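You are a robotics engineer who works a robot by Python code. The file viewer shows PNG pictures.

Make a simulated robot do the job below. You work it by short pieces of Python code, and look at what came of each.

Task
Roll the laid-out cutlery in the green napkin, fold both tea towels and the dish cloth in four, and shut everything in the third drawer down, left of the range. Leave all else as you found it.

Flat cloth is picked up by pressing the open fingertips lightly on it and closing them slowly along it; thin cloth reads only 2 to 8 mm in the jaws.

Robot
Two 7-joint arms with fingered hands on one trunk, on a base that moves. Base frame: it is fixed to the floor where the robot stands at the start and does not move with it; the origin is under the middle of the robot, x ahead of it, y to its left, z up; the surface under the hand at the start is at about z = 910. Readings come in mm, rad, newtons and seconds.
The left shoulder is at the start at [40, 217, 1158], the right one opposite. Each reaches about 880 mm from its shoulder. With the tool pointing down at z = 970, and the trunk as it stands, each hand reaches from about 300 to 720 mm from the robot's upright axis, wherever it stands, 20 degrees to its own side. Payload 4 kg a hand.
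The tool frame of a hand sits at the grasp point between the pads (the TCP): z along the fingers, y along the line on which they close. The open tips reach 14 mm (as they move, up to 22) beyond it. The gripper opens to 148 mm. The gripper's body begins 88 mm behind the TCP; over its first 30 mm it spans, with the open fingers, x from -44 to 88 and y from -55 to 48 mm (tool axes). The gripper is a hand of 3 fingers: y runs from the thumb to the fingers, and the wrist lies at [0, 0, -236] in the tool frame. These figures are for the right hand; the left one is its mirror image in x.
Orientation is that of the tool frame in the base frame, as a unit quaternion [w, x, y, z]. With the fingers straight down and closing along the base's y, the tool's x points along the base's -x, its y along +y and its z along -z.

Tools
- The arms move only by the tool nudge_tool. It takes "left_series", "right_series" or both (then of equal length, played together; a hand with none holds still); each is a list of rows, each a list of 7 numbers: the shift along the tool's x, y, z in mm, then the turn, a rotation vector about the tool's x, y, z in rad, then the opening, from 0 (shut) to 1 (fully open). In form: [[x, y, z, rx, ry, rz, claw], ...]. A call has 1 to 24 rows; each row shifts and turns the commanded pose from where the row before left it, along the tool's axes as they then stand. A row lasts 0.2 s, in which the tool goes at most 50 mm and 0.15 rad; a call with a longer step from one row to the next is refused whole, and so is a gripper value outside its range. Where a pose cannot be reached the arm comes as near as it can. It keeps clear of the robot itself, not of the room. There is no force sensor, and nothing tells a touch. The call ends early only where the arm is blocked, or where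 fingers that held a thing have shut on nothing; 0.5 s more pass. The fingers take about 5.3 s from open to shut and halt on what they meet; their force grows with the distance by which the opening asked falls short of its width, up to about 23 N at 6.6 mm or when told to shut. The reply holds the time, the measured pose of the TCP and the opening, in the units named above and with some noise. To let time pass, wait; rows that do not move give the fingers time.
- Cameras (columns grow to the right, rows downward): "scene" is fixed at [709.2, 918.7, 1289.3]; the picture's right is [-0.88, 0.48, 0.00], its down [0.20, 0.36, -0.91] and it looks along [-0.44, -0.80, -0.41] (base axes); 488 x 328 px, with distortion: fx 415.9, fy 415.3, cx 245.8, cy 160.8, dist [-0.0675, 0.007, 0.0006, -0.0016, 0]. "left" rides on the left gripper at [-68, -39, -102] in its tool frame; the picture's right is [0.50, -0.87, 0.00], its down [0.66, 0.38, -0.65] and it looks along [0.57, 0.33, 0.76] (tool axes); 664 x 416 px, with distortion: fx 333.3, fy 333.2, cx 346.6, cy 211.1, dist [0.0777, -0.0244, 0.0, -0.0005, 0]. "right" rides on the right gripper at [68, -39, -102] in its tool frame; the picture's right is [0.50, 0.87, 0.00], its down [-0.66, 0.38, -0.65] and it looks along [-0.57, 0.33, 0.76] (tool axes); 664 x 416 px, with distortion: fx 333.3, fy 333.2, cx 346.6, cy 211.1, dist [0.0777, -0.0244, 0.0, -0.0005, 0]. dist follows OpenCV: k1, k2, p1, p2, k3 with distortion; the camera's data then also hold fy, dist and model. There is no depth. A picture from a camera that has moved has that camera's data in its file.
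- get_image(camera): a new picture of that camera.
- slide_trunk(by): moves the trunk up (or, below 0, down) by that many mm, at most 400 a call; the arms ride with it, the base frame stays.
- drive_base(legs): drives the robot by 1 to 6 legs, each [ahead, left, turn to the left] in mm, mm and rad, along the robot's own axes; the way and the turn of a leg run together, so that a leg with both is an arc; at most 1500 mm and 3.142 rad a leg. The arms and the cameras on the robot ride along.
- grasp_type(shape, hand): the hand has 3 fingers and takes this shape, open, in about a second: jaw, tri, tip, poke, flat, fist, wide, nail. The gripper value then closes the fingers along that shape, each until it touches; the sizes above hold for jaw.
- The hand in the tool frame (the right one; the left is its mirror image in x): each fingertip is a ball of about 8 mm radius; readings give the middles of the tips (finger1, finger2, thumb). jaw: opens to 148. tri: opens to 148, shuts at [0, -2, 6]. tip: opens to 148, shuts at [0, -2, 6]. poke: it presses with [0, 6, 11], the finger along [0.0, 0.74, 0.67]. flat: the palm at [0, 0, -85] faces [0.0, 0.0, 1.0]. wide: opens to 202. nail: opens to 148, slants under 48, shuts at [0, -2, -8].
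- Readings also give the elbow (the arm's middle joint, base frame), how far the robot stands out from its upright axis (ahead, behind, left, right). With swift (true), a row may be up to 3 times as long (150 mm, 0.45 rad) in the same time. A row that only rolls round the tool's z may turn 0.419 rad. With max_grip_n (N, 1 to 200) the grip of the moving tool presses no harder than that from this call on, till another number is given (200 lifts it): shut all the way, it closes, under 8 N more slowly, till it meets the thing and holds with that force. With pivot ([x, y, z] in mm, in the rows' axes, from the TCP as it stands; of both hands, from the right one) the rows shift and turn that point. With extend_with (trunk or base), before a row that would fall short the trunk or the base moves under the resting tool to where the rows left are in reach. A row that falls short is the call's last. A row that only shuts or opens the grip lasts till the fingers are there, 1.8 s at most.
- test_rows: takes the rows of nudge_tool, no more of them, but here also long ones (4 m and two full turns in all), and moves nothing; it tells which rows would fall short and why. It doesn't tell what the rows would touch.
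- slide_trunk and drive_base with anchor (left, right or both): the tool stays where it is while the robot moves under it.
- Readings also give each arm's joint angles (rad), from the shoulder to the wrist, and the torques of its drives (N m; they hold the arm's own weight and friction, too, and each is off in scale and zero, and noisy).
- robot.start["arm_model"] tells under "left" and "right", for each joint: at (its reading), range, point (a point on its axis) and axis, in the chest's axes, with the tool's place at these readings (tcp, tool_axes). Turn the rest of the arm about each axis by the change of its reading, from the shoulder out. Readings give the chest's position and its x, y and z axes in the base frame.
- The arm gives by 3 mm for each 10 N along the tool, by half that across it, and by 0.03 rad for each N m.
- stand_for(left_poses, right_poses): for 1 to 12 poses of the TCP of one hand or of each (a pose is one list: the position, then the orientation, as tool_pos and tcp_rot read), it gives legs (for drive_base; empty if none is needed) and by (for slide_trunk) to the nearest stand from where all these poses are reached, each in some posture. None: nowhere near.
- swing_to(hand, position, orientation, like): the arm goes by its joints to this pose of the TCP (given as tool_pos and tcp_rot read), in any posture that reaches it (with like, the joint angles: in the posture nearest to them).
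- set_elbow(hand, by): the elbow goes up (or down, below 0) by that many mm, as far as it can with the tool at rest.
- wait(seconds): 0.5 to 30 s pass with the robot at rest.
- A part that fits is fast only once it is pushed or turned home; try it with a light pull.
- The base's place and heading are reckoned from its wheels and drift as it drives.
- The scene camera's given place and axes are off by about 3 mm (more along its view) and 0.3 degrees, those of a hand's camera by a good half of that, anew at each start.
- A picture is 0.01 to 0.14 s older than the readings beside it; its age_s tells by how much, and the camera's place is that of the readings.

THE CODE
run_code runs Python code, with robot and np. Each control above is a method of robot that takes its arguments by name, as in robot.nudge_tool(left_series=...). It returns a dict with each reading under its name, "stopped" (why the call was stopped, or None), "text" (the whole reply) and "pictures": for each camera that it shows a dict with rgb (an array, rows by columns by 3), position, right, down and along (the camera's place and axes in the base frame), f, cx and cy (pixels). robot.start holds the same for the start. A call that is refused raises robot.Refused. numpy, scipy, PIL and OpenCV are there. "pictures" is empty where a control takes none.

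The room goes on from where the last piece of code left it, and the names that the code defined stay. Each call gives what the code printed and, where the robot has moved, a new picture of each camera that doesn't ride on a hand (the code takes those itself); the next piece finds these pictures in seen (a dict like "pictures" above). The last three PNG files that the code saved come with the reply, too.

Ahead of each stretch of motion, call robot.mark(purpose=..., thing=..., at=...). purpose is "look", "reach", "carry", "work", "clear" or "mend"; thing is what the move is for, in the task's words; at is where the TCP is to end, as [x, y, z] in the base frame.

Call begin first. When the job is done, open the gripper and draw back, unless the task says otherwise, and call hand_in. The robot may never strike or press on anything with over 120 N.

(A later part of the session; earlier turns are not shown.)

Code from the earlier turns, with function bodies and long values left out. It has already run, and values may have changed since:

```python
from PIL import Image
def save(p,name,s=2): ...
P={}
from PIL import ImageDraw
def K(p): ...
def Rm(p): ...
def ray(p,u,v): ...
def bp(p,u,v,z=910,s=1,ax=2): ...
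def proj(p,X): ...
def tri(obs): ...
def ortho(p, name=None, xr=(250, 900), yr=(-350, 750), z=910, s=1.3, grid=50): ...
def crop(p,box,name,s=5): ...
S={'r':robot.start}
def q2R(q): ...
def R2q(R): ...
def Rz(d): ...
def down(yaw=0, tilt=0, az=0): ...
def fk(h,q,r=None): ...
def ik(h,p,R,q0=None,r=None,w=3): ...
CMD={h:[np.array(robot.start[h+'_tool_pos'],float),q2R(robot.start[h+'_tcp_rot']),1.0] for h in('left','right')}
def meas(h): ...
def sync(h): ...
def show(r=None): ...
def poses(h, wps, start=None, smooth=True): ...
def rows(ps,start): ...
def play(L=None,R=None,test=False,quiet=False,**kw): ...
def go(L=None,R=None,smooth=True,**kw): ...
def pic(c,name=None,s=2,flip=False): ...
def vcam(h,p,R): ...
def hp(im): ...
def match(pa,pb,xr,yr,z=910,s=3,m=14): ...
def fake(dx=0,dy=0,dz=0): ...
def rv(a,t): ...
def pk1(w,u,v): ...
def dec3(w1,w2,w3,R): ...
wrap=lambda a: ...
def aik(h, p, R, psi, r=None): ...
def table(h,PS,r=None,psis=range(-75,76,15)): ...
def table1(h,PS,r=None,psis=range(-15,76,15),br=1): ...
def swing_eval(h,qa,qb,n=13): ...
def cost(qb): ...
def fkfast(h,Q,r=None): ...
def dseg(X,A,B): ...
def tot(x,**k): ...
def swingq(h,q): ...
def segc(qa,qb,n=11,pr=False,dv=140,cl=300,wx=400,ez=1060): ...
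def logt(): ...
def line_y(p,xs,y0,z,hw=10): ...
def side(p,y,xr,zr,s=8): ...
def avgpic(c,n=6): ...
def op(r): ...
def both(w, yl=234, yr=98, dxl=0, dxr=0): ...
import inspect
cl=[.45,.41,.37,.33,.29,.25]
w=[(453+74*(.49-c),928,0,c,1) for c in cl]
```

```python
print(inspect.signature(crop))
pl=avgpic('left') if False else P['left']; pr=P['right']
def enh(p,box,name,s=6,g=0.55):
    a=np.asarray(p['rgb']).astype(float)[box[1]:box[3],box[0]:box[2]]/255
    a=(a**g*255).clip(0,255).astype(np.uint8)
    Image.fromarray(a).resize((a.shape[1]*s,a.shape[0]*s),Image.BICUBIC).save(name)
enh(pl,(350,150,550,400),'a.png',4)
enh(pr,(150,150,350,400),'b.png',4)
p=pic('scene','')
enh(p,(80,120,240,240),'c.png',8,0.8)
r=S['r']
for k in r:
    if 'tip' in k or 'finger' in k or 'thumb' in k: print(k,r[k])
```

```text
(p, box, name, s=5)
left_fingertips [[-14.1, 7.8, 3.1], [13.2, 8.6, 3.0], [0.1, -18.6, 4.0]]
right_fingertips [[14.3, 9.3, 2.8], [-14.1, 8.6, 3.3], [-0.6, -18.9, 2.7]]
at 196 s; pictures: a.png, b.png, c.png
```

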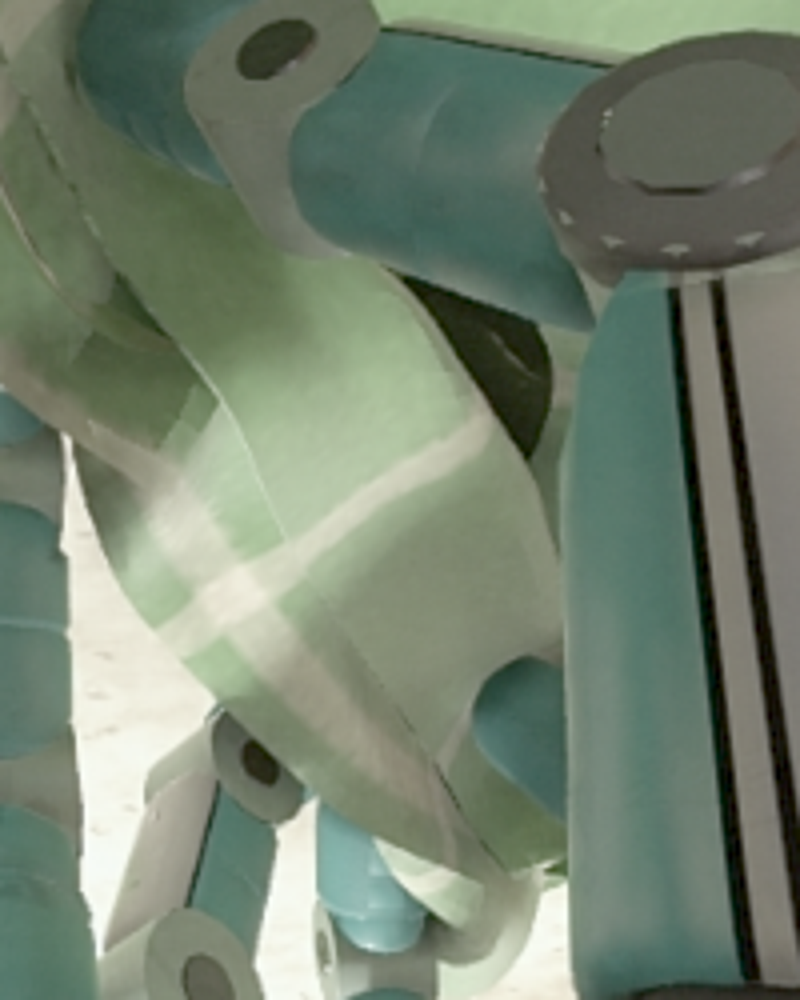

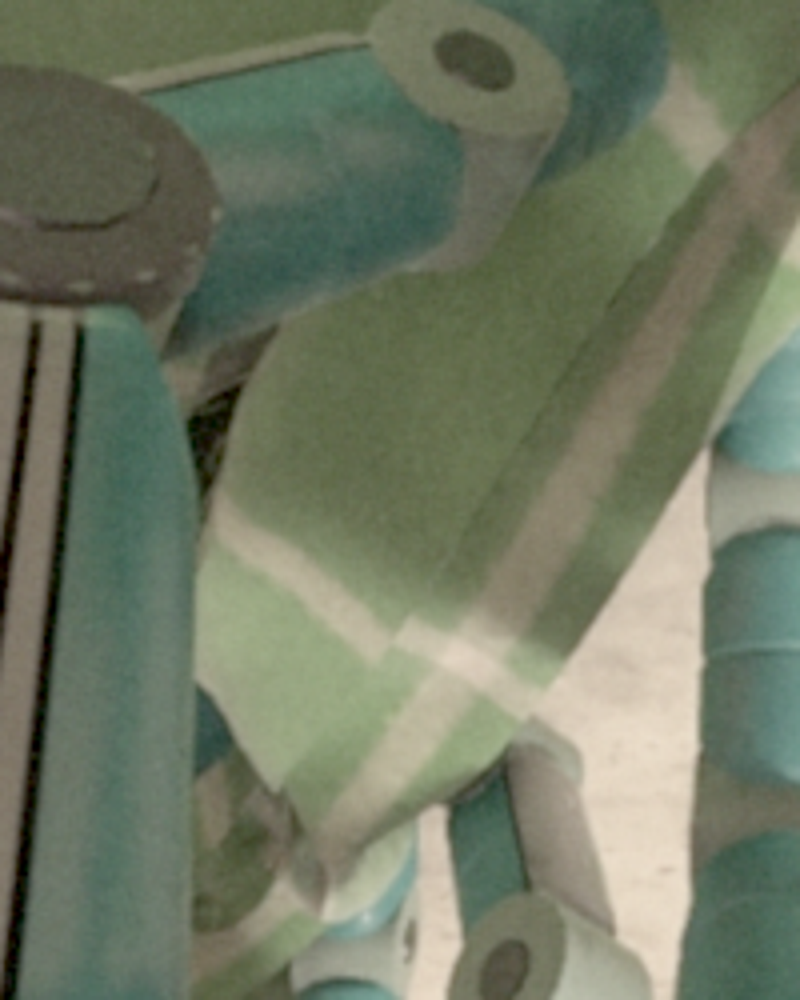

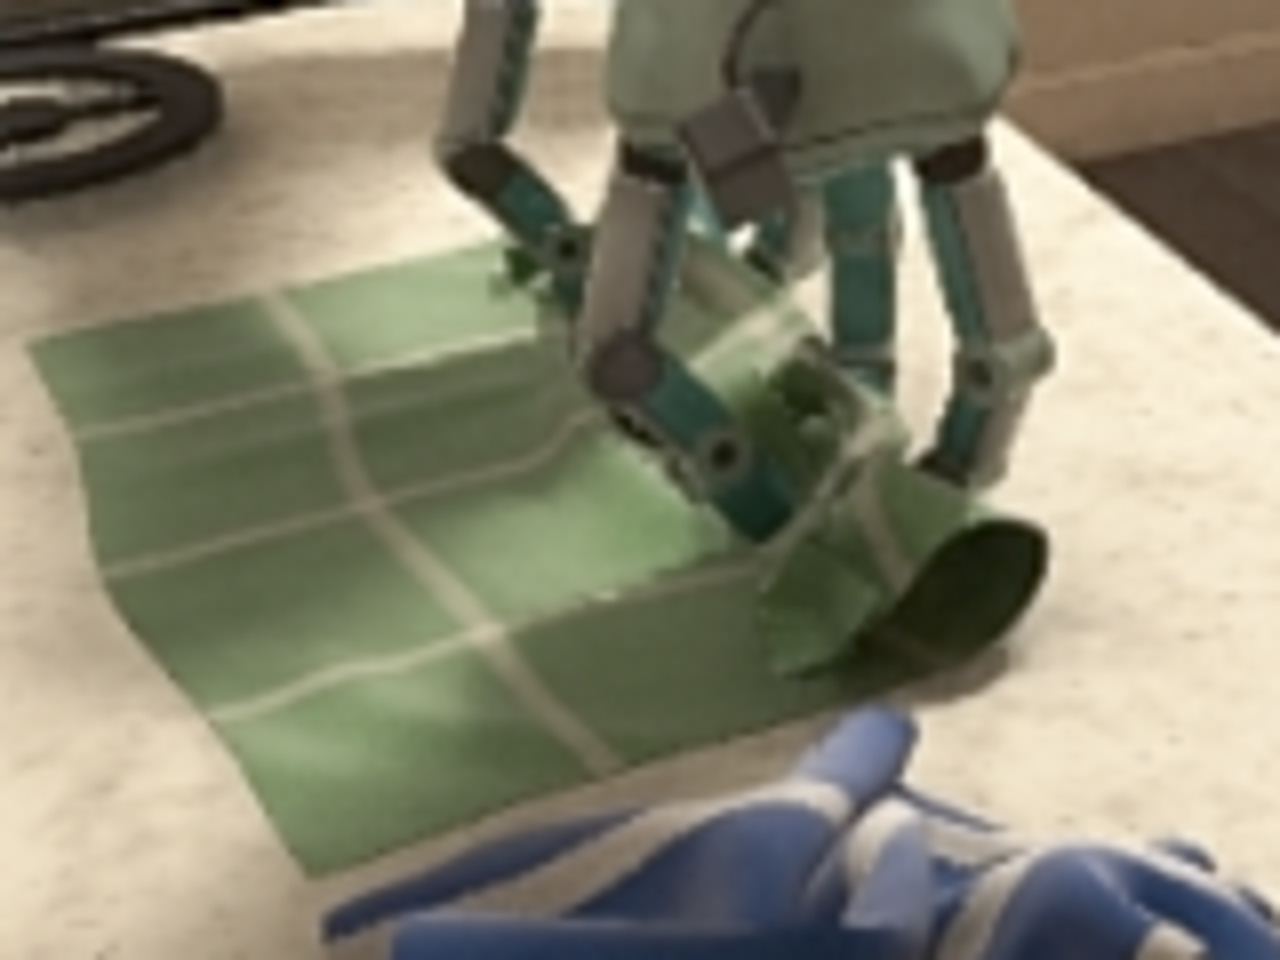

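```python
for z in (914,920,928):
    print(z,'L',bp(pl,350+550/4,150+380/4,z,1).round(0),bp(pl,350+410/4,150+280/4,z,1).round(0),bp(pl,350+530/4,150+455/4,z,1).round(0))
    print(z,'R',bp(pr,150+200/4,150+440/4,z,1).round(0),bp(pr,150+260/4,150+340/4,z,1).round(0))
ortho(pl,'a.png',xr=(400,600),yr=(20,340),z=920,s=3,grid=20)
ortho(pr,'b.png',xr=(400,600),yr=(20,340),z=920,s=3,grid=20)
```

```text
914 L [510. 160. 914.] [501. 185. 914.] [504. 147. 914.]
914 R [505. 186. 914.] [503. 164. 914.]
920 L [510. 167. 920.] [501. 191. 920.] [504. 155. 920.]
920 R [505. 178. 920.] [504. 157. 920.]
928 L [510. 177. 928.] [502. 199. 928.] [505. 166. 928.]
928 R [505. 167. 928.] [504. 147. 928.]
at 196 s; pictures: a.png, b.png
```

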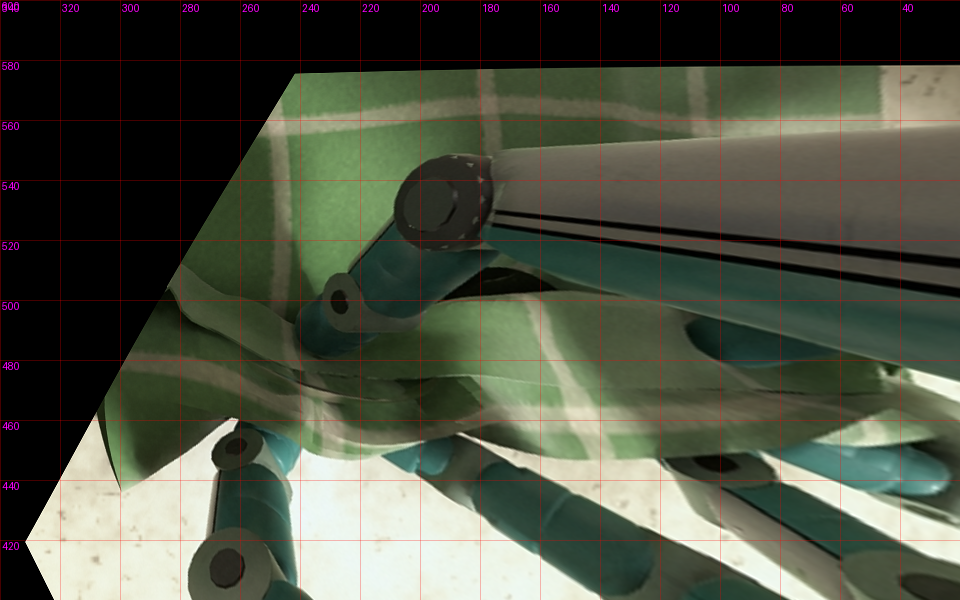

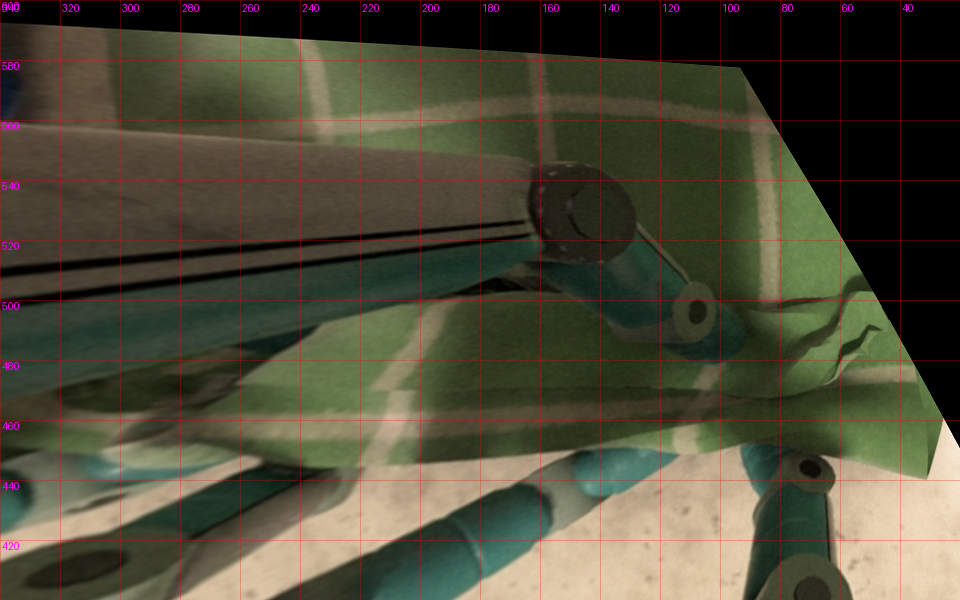

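```python
robot.mark(purpose='work',thing='green napkin with the cutlery',at=[468,234,942])
w=[(470,936,-20,None,3),(468,942,-45,None,4)]
t=go(**both(w,dxr=-2),test=True)
```

```text
left rows 7 max step 3.1 0.116
right rows 7 max step 3.1 0.116
every row is in reach
left fingertips at the last pose, as now bent (base frame): [[458.0, 251.0, 945.0], [458.0, 217.0, 945.0], [479.0, 234.0, 924.0]]
right fingertips at the last pose, as now bent (base frame): [[455.0, 80.0, 946.0], [455.0, 116.0, 945.0], [477.0, 98.0, 922.0]]
at 196 s; pictures: scene
```

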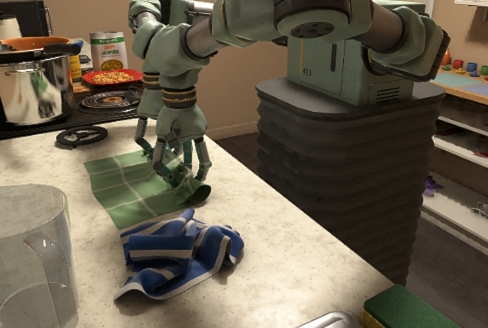

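```python
go(**both(w,dxr=-2))
pic('left'); pic('right'); p=pic('scene','')
enh(p,(60,100,240,240),'c.png',7,0.8)
r=S['r']
for k in r:
    if 'fingertips' in k: print(k,r[k])
```

```text
L [469.  233.7 941.1] err [ 1.  -0.3 -0.9] [-0.  -0.1 -0.1] w 26.4 q [ 1.73  0.06 -2.24  0.88 -1.4   2.32 -0.23] elb [403.0, 375.0, 1198.0]
R [466.5  97.5 941.7] err [ 0.5 -0.5 -0.3] [ 0.4  0.1 -0.3] w 28.6 q [ 1.68  0.08 -2.08  0.88 -1.54  2.38 -0.19] elb [405.0, -58.0, 1183.0]
t 199.0 stopped None base [-1.5, 161.1, -0.003] chest [5.8, 159.5, 1156.7]
left_fingertips [[-19.0, 10.5, 6.3], [17.9, 11.1, 6.3], [-0.4, -20.6, 5.3]]
right_fingertips [[19.2, 10.8, 4.8], [-18.0, 9.7, 6.7], [-1.0, -20.8, 6.2]]
at 200 s; pictures: scene, left.png, right.png, c.png
```

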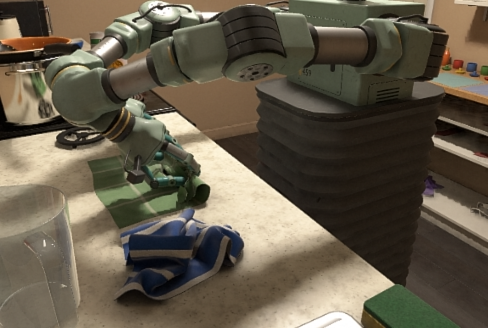

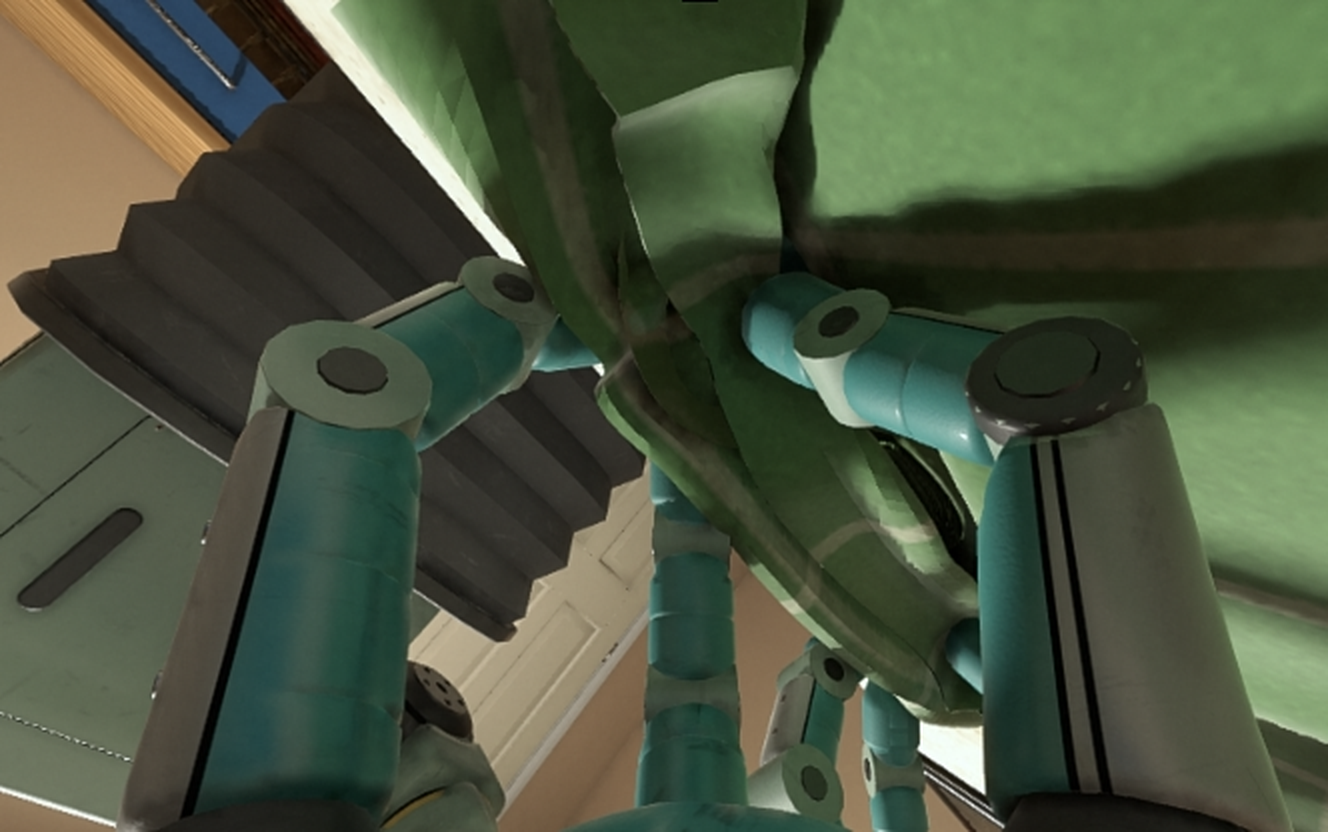

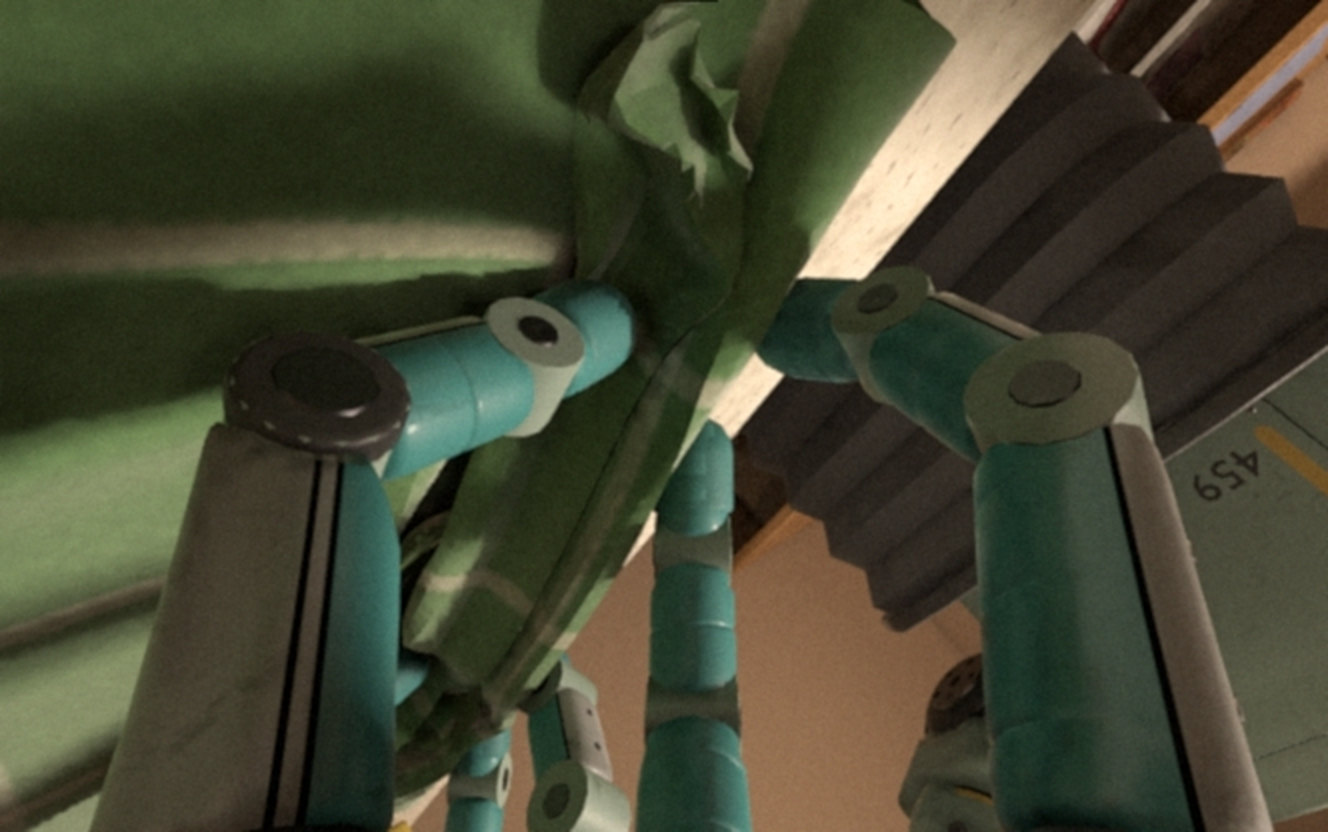

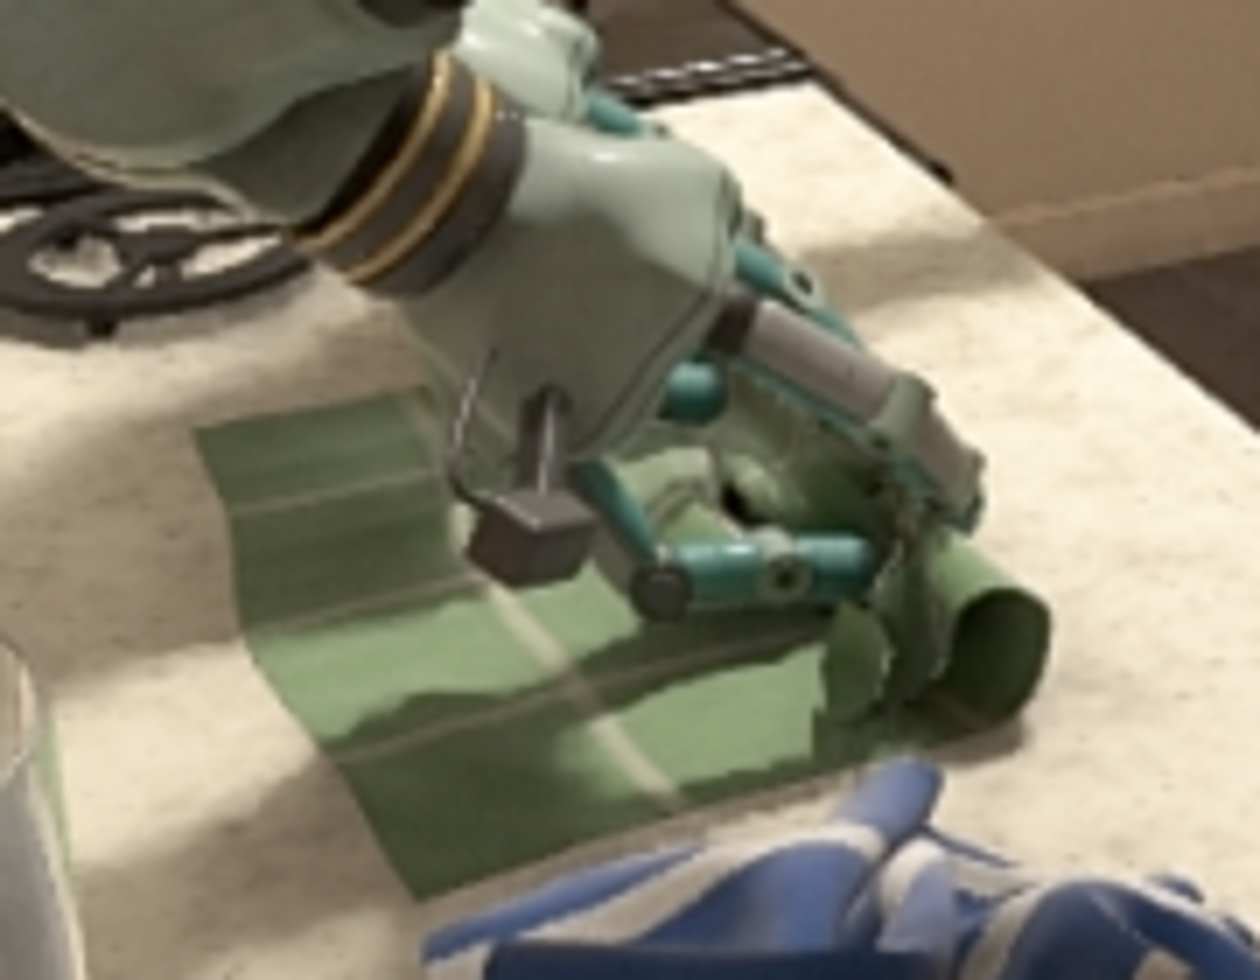

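```python
w=[(476,948,-41,.30,2),(508,944,-27,.30,3),(515,960,-10,.36,3),(495,975,15,.46,4)]
go(**both(w,dxr=-2),test=True)
go(**both(w,dxr=-2))
pl=pic('left'); pr=pic('right'); p=pic('scene','')
enh(p,(60,100,240,240),'c.png',7,0.8)
```

```text
left rows 12 max step 13.4 0.109
right rows 12 max step 13.4 0.109
every row is in reach
left fingertips at the last pose, as now bent (base frame): [[488.0, 253.0, 966.0], [487.0, 216.0, 966.0], [517.0, 234.0, 975.0]]
right fingertips at the last pose, as now bent (base frame): [[484.0, 79.0, 967.0], [485.0, 116.0, 967.0], [515.0, 98.0, 975.0]]
L [495.2 233.5 974.1] err [ 0.2 -0.5 -0.9] [0.3 0.  0. ] w 66.7 q [ 2.03  0.38 -2.02  1.95 -1.92  1.37  1.13] elb [358.0, 485.0, 1301.0]
R [492.2  97.7 975.6] err [-0.8 -0.3  0.6] [ 0.3  0.1 -0.3] w 68.2 q [ 1.89  0.4  -1.83  1.94 -2.08  1.59  1.07] elb [372.0, -172.0, 1260.0]
t 204.0 stopped None base [-1.5, 161.1, -0.003] chest [4.9, 159.6, 1156.7]
at 204 s; pictures: scene, left.png, right.png, c.png
```

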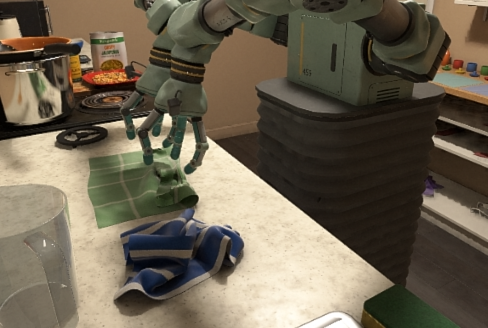

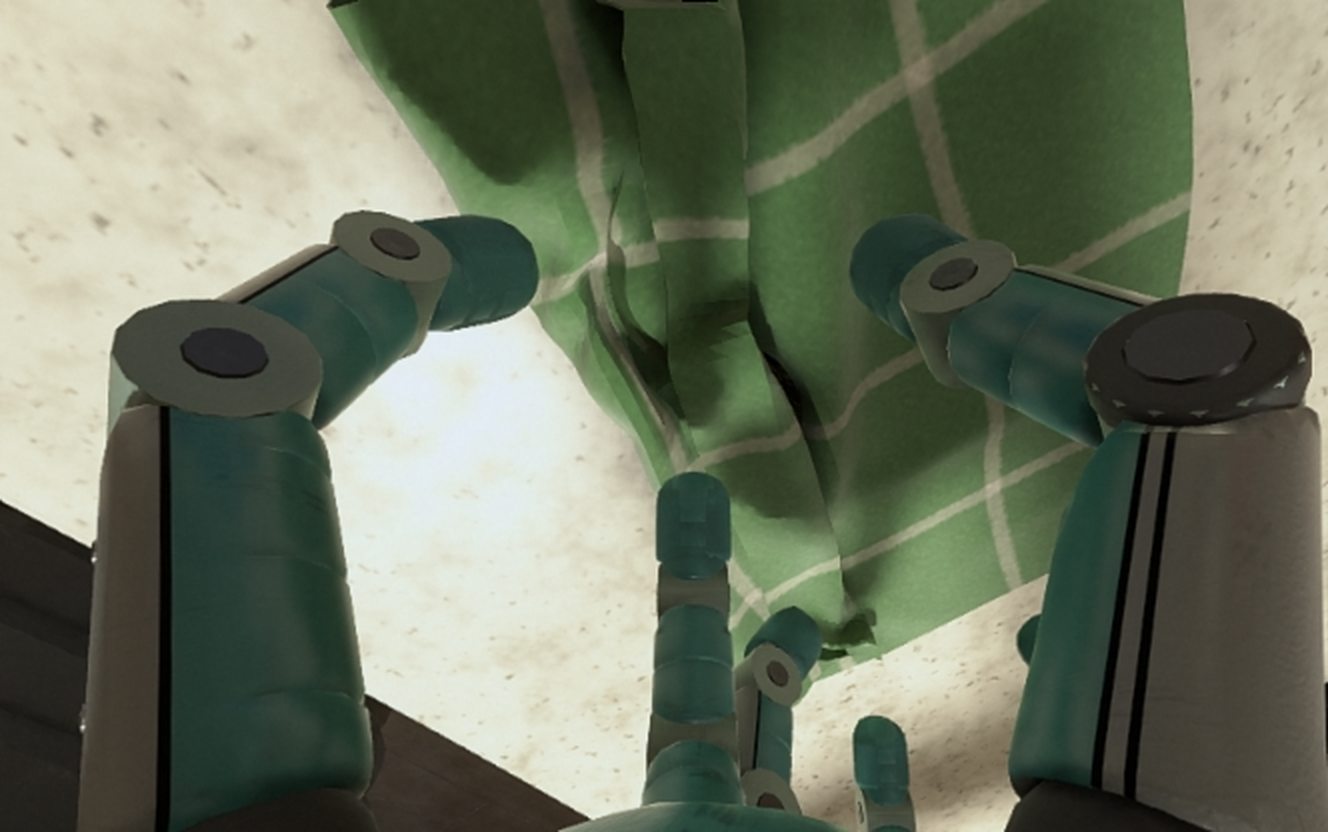

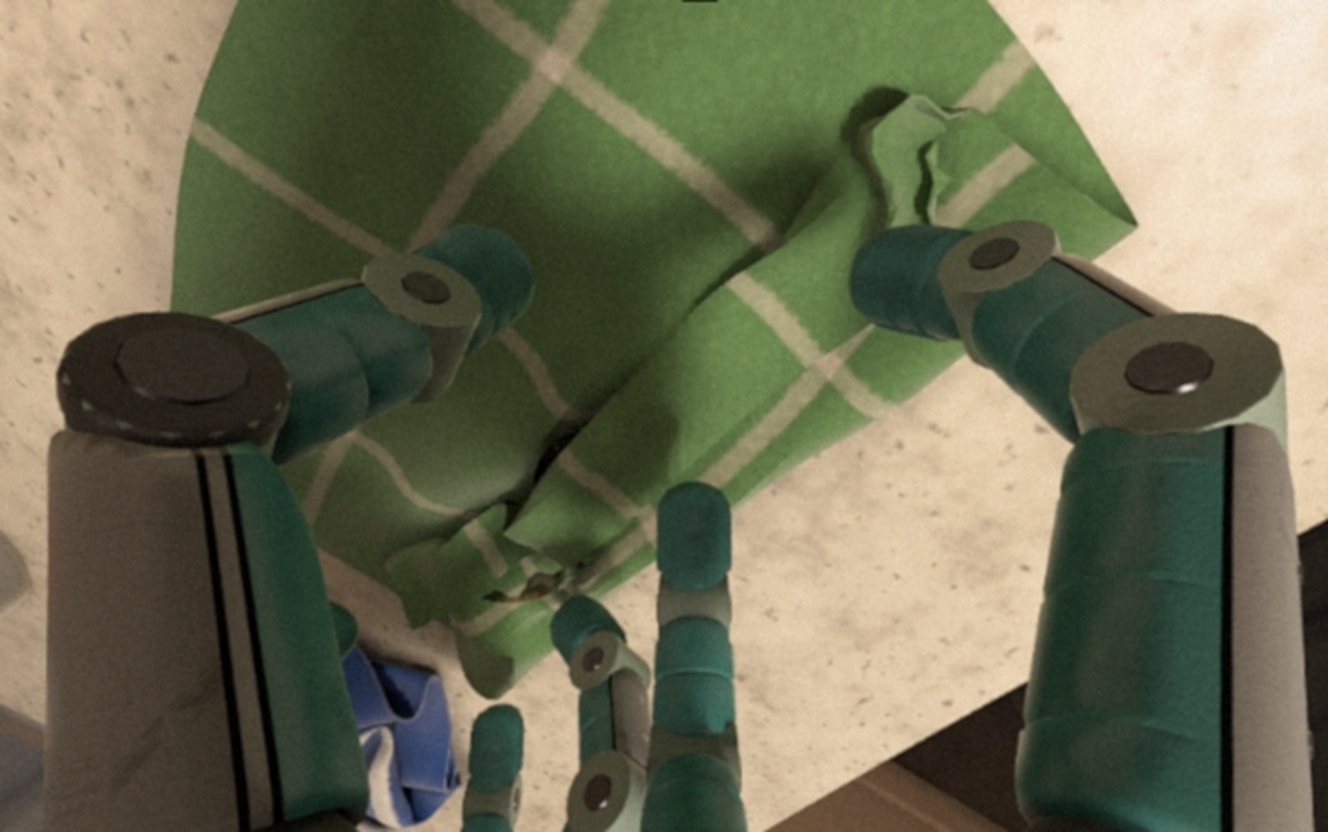

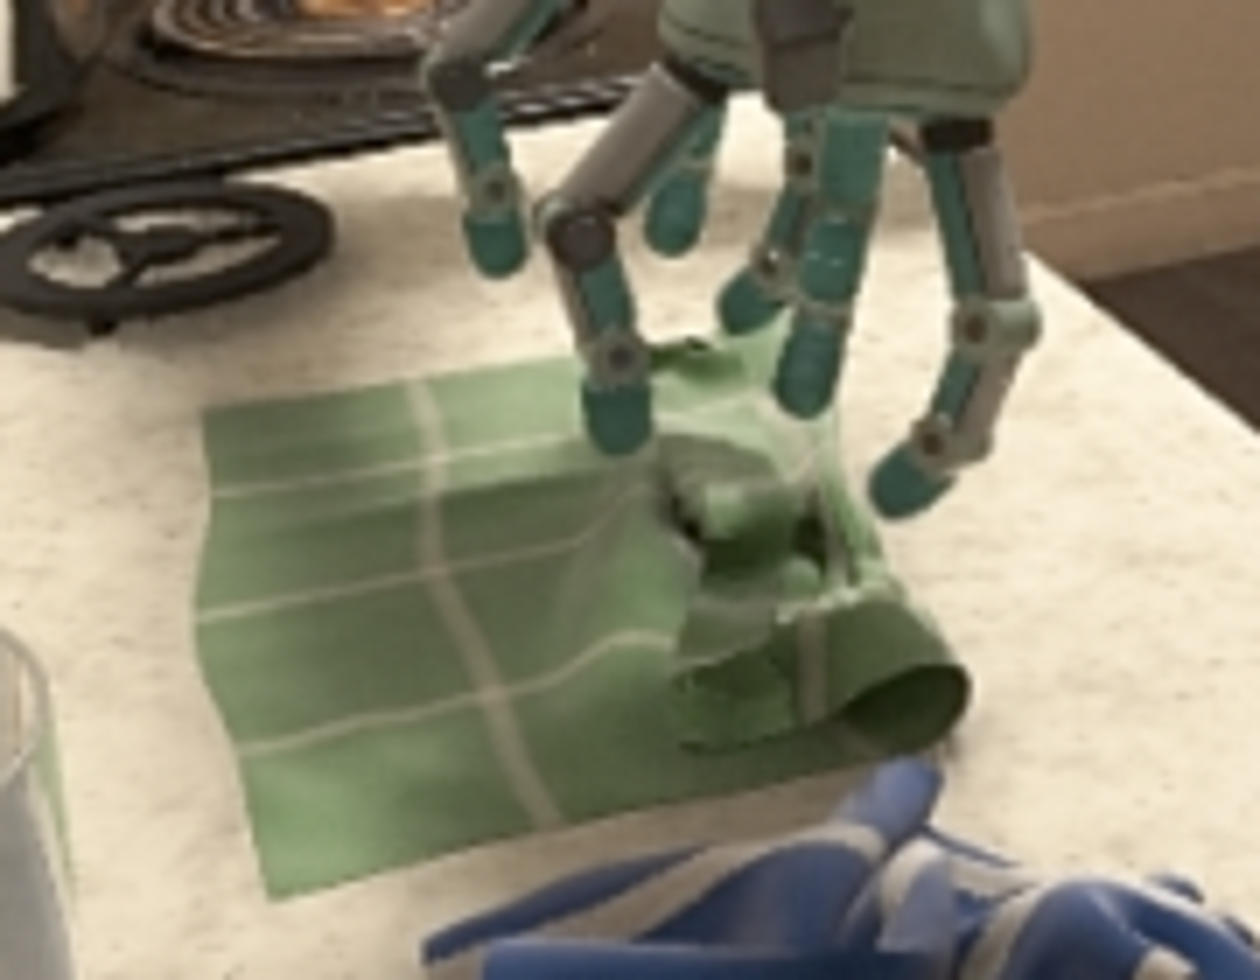

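```python
ortho(pl,'a.png',xr=(420,680),yr=(0,360),z=920,s=3,grid=20)
ortho(pr,'b.png',xr=(420,680),yr=(0,360),z=920,s=3,grid=20)
enh(pl,(250,80,480,340),'c.png',5,0.6)
```

```text
at 204 s; pictures: a.png, b.png, c.png
```

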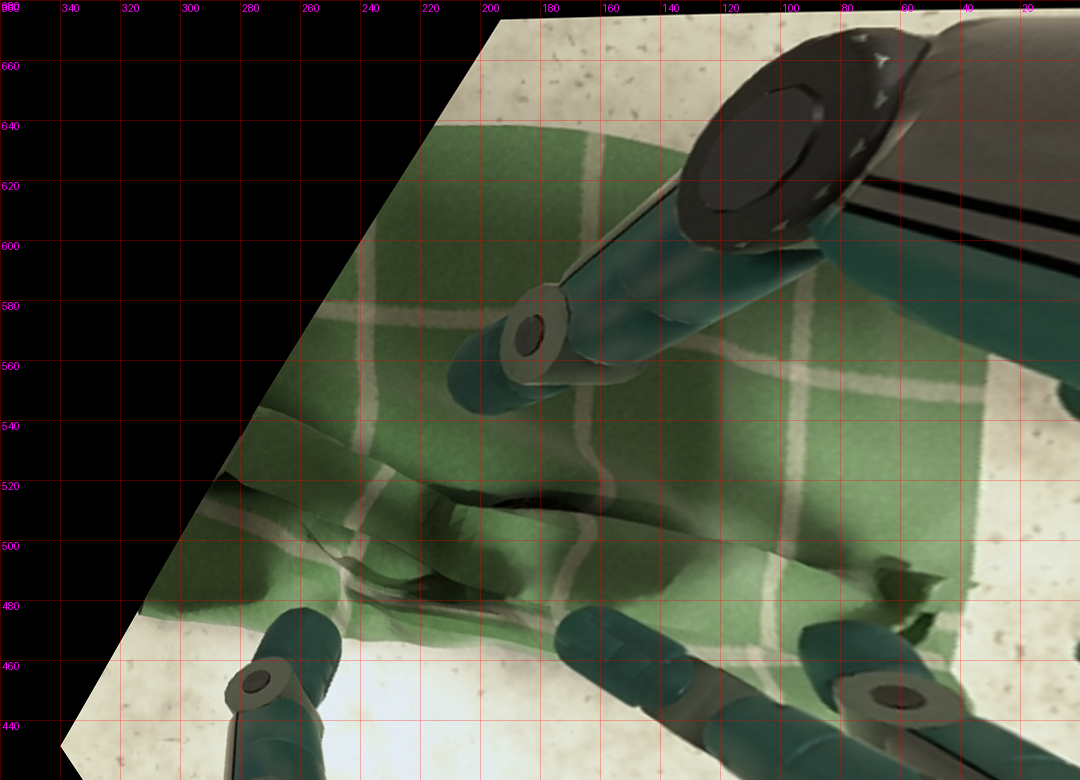

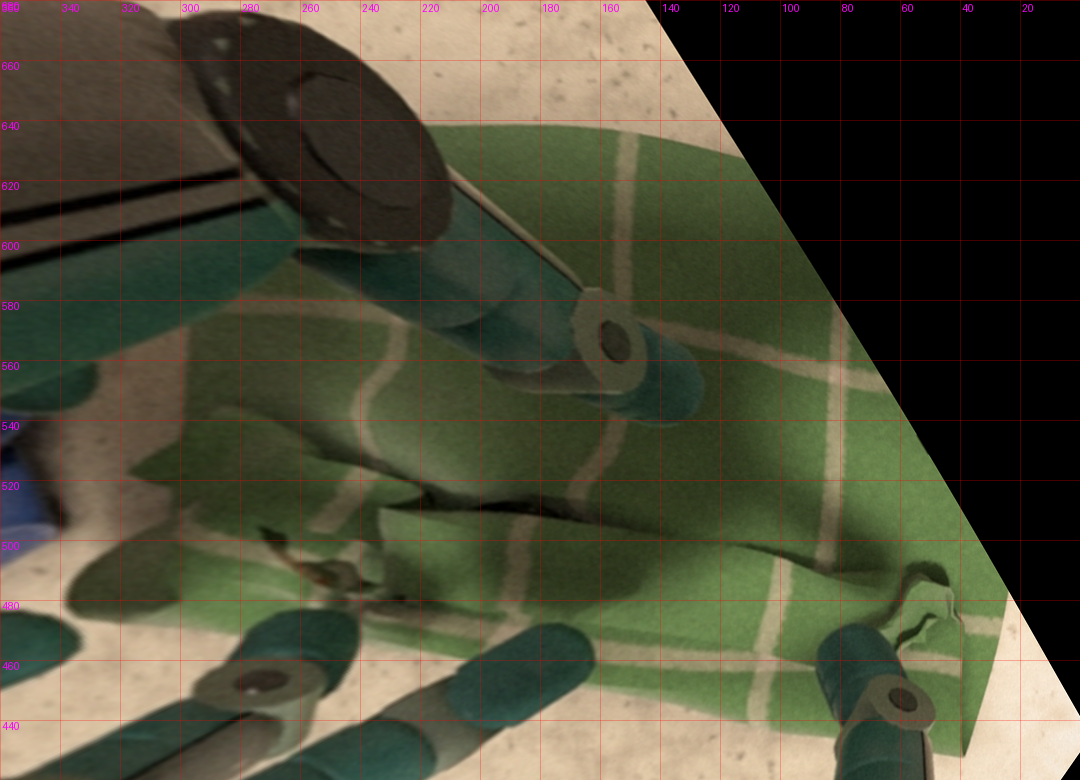

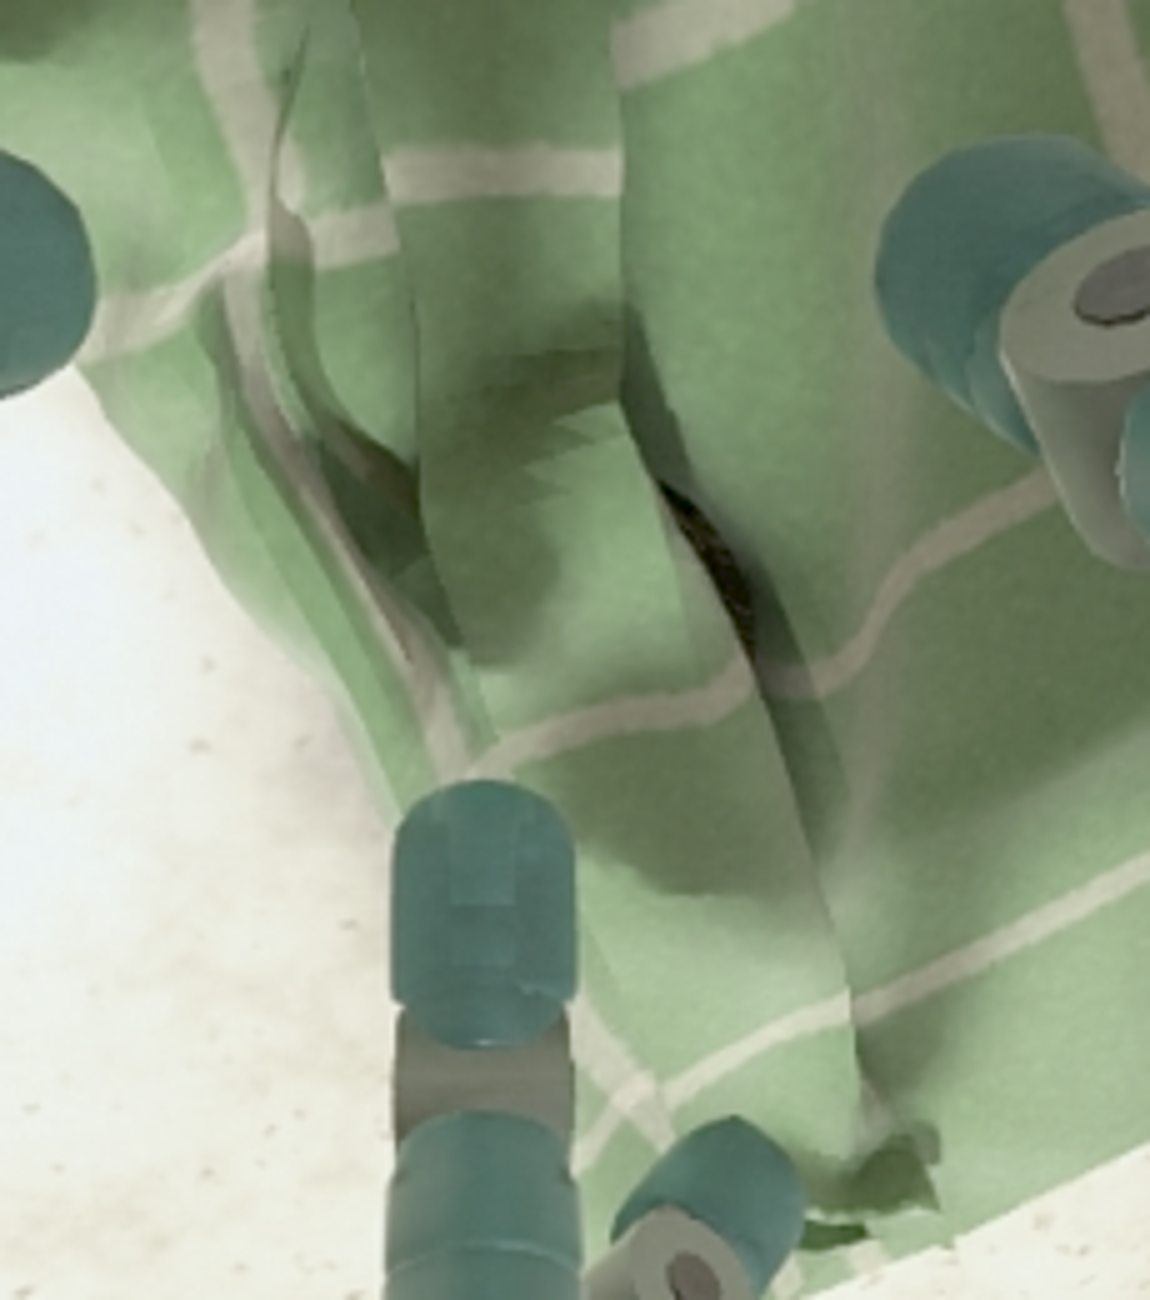

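```python
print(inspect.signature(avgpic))
ps=avgpic('scene')
ortho(ps,'a.png',xr=(400,720),yr=(-40,380),z=913,s=2.6,grid=20)
ortho(pr,'b.png',xr=(400,720),yr=(-40,380),z=913,s=2.6,grid=20)
```

```text
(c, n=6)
at 204 s; pictures: a.png, b.png
```

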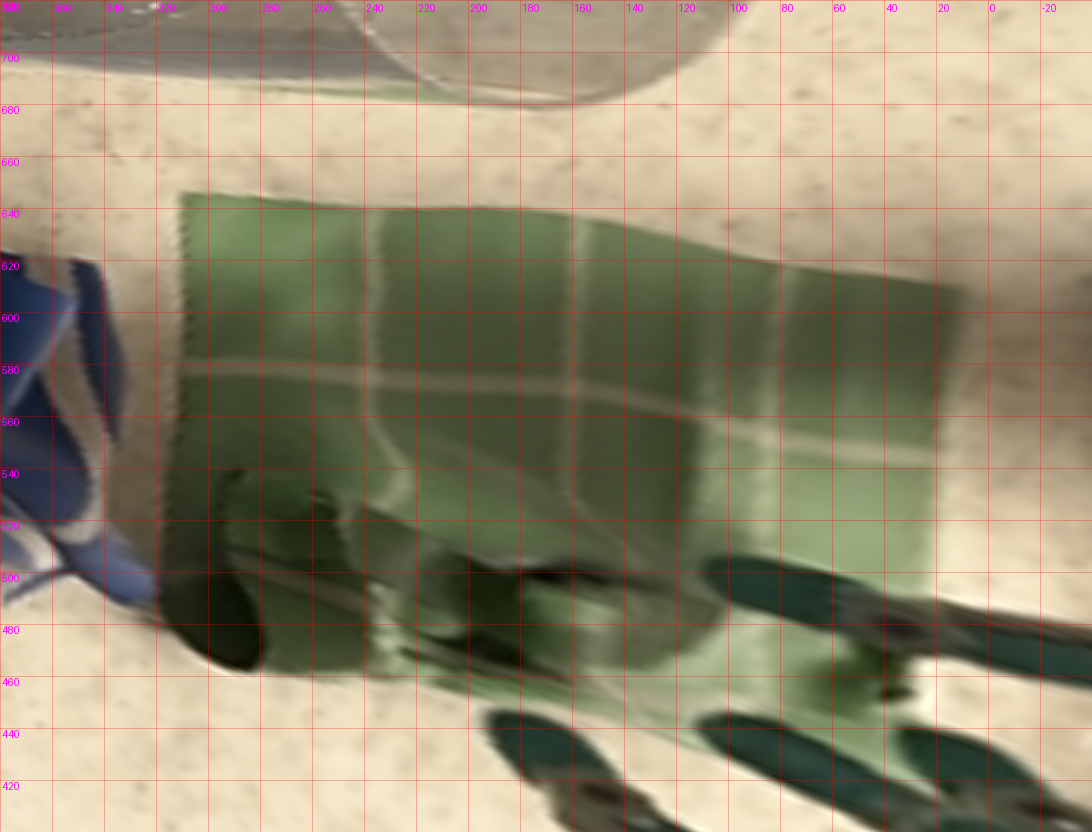

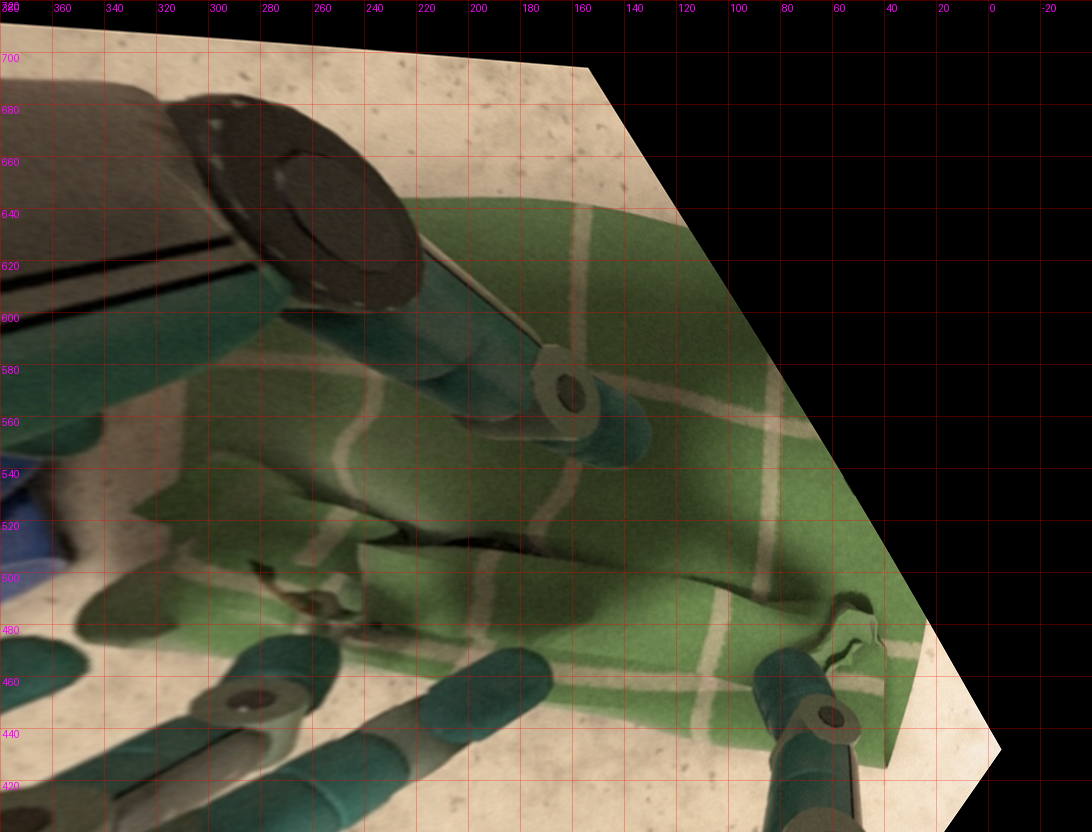

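```python
for yl_,yr_ in ((143,23),(23,143)):
    print('yaws',yl_,yr_)
    L=[([590,255,975],down((yl_+90)/2+ (yl_-90)*.3),.36,5),([634,265,945],down(yl_),.33,3),([634,265,922.5],None,None,2)]
    R=[([570,68,975],down((yr_+90)/2+ (yr_-90)*.3),.36,5),([607,59,945],down(yr_),.33,3),([607,59,922.1],None,None,2)]
    try:
        go(L=L,R=R,test=True)
    except Exception as e: print(repr(e))
```

```text
yaws 143 23
left rows 10 max step 21.7 0.157
right rows 10 max step 19.4 0.194
every row is in reach
left fingertips at the last pose, as now bent (base frame): [[594.0, 270.0, 916.0], [651.0, 226.0, 916.0], [660.0, 298.0, 916.0]]
right fingertips at the last pose, as now bent (base frame): [[566.0, 64.0, 916.0], [632.0, 92.0, 916.0], [623.0, 20.0, 915.0]]
yaws 23 143
left rows 10 max step 21.7 0.194
right rows 10 max step 19.4 0.157
every row is in reach
left fingertips at the last pose, as now bent (base frame): [[660.0, 298.0, 916.0], [594.0, 270.0, 916.0], [651.0, 226.0, 916.0]]
right fingertips at the last pose, as now bent (base frame): [[623.0, 20.0, 915.0], [566.0, 64.0, 916.0], [632.0, 92.0, 916.0]]
at 204 s; pictures: scene
```

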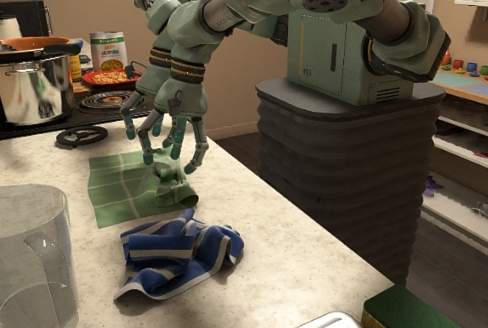

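```python
robot.mark(purpose='reach',thing='far edge of the green napkin',at=[634,265,922])
L=[([590,255,975],down(130),.36,6),([634,265,940],down(143),.33,4)]
R=[([570,68,975],down(41),.36,6),([607,59,940],down(23),.33,4)]
go(L=L,R=R)
pl=pic('left',''); pr=pic('right','')
def tips(h,p=None,R=None,c=None):
    p=CMD[h][0] if p is None else p; R=CMD[h][1] if R is None else R; c=CMD[h][2] if c is None else c
    r=8+74*c
    return np.array([p+R@np.array([r*.866,r*.5,6]),p+R@np.array([-r*.866,r*.5,6]),p+R@np.array([0,-r,6])])
def mark_ortho(p,name,xr,yr,z,s,grid,pts):
    I=ortho(p,name,xr=xr,yr=yr,z=z,s=s,grid=grid); d=ImageDraw.Draw(I)
    for q in pts:
        u=(yr[1]-q[1])*s; v=(xr[1]-q[0])*s; d.ellipse([u-8*s,v-8*s,u+8*s,v+8*s],outline=(255,255,0))
    I.save(name)
T=list(tips('left'))+list(tips('right'))
mark_ortho(pl,'a.png',(500,720),(-20,360),913,2.8,20,T)
mark_ortho(pr,'b.png',(500,720),(-20,360),913,2.8,20,T)
```

```text
L [635.3 263.8 938.9] err [ 1.3 -1.2 -1.1] [-0.1  0.1 -0.2] w 49.4 q [ 1.79  0.18 -2.04  0.95 -1.62  1.62  1.11] elb [397.0, 415.0, 1224.0]
R [606.9  57.9 939. ] err [-0.1 -1.1 -1. ] [ 0.4  0.4 -0.3] w 48.2 q [ 1.72  0.28 -1.8   1.15 -1.9   1.76  1.48] elb [395.0, -131.1, 1203.0]
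t 206.4 stopped None base [-1.5, 161.1, -0.003] chest [6.5, 159.5, 1156.7]
at 206 s; pictures: scene, a.png, b.png
```

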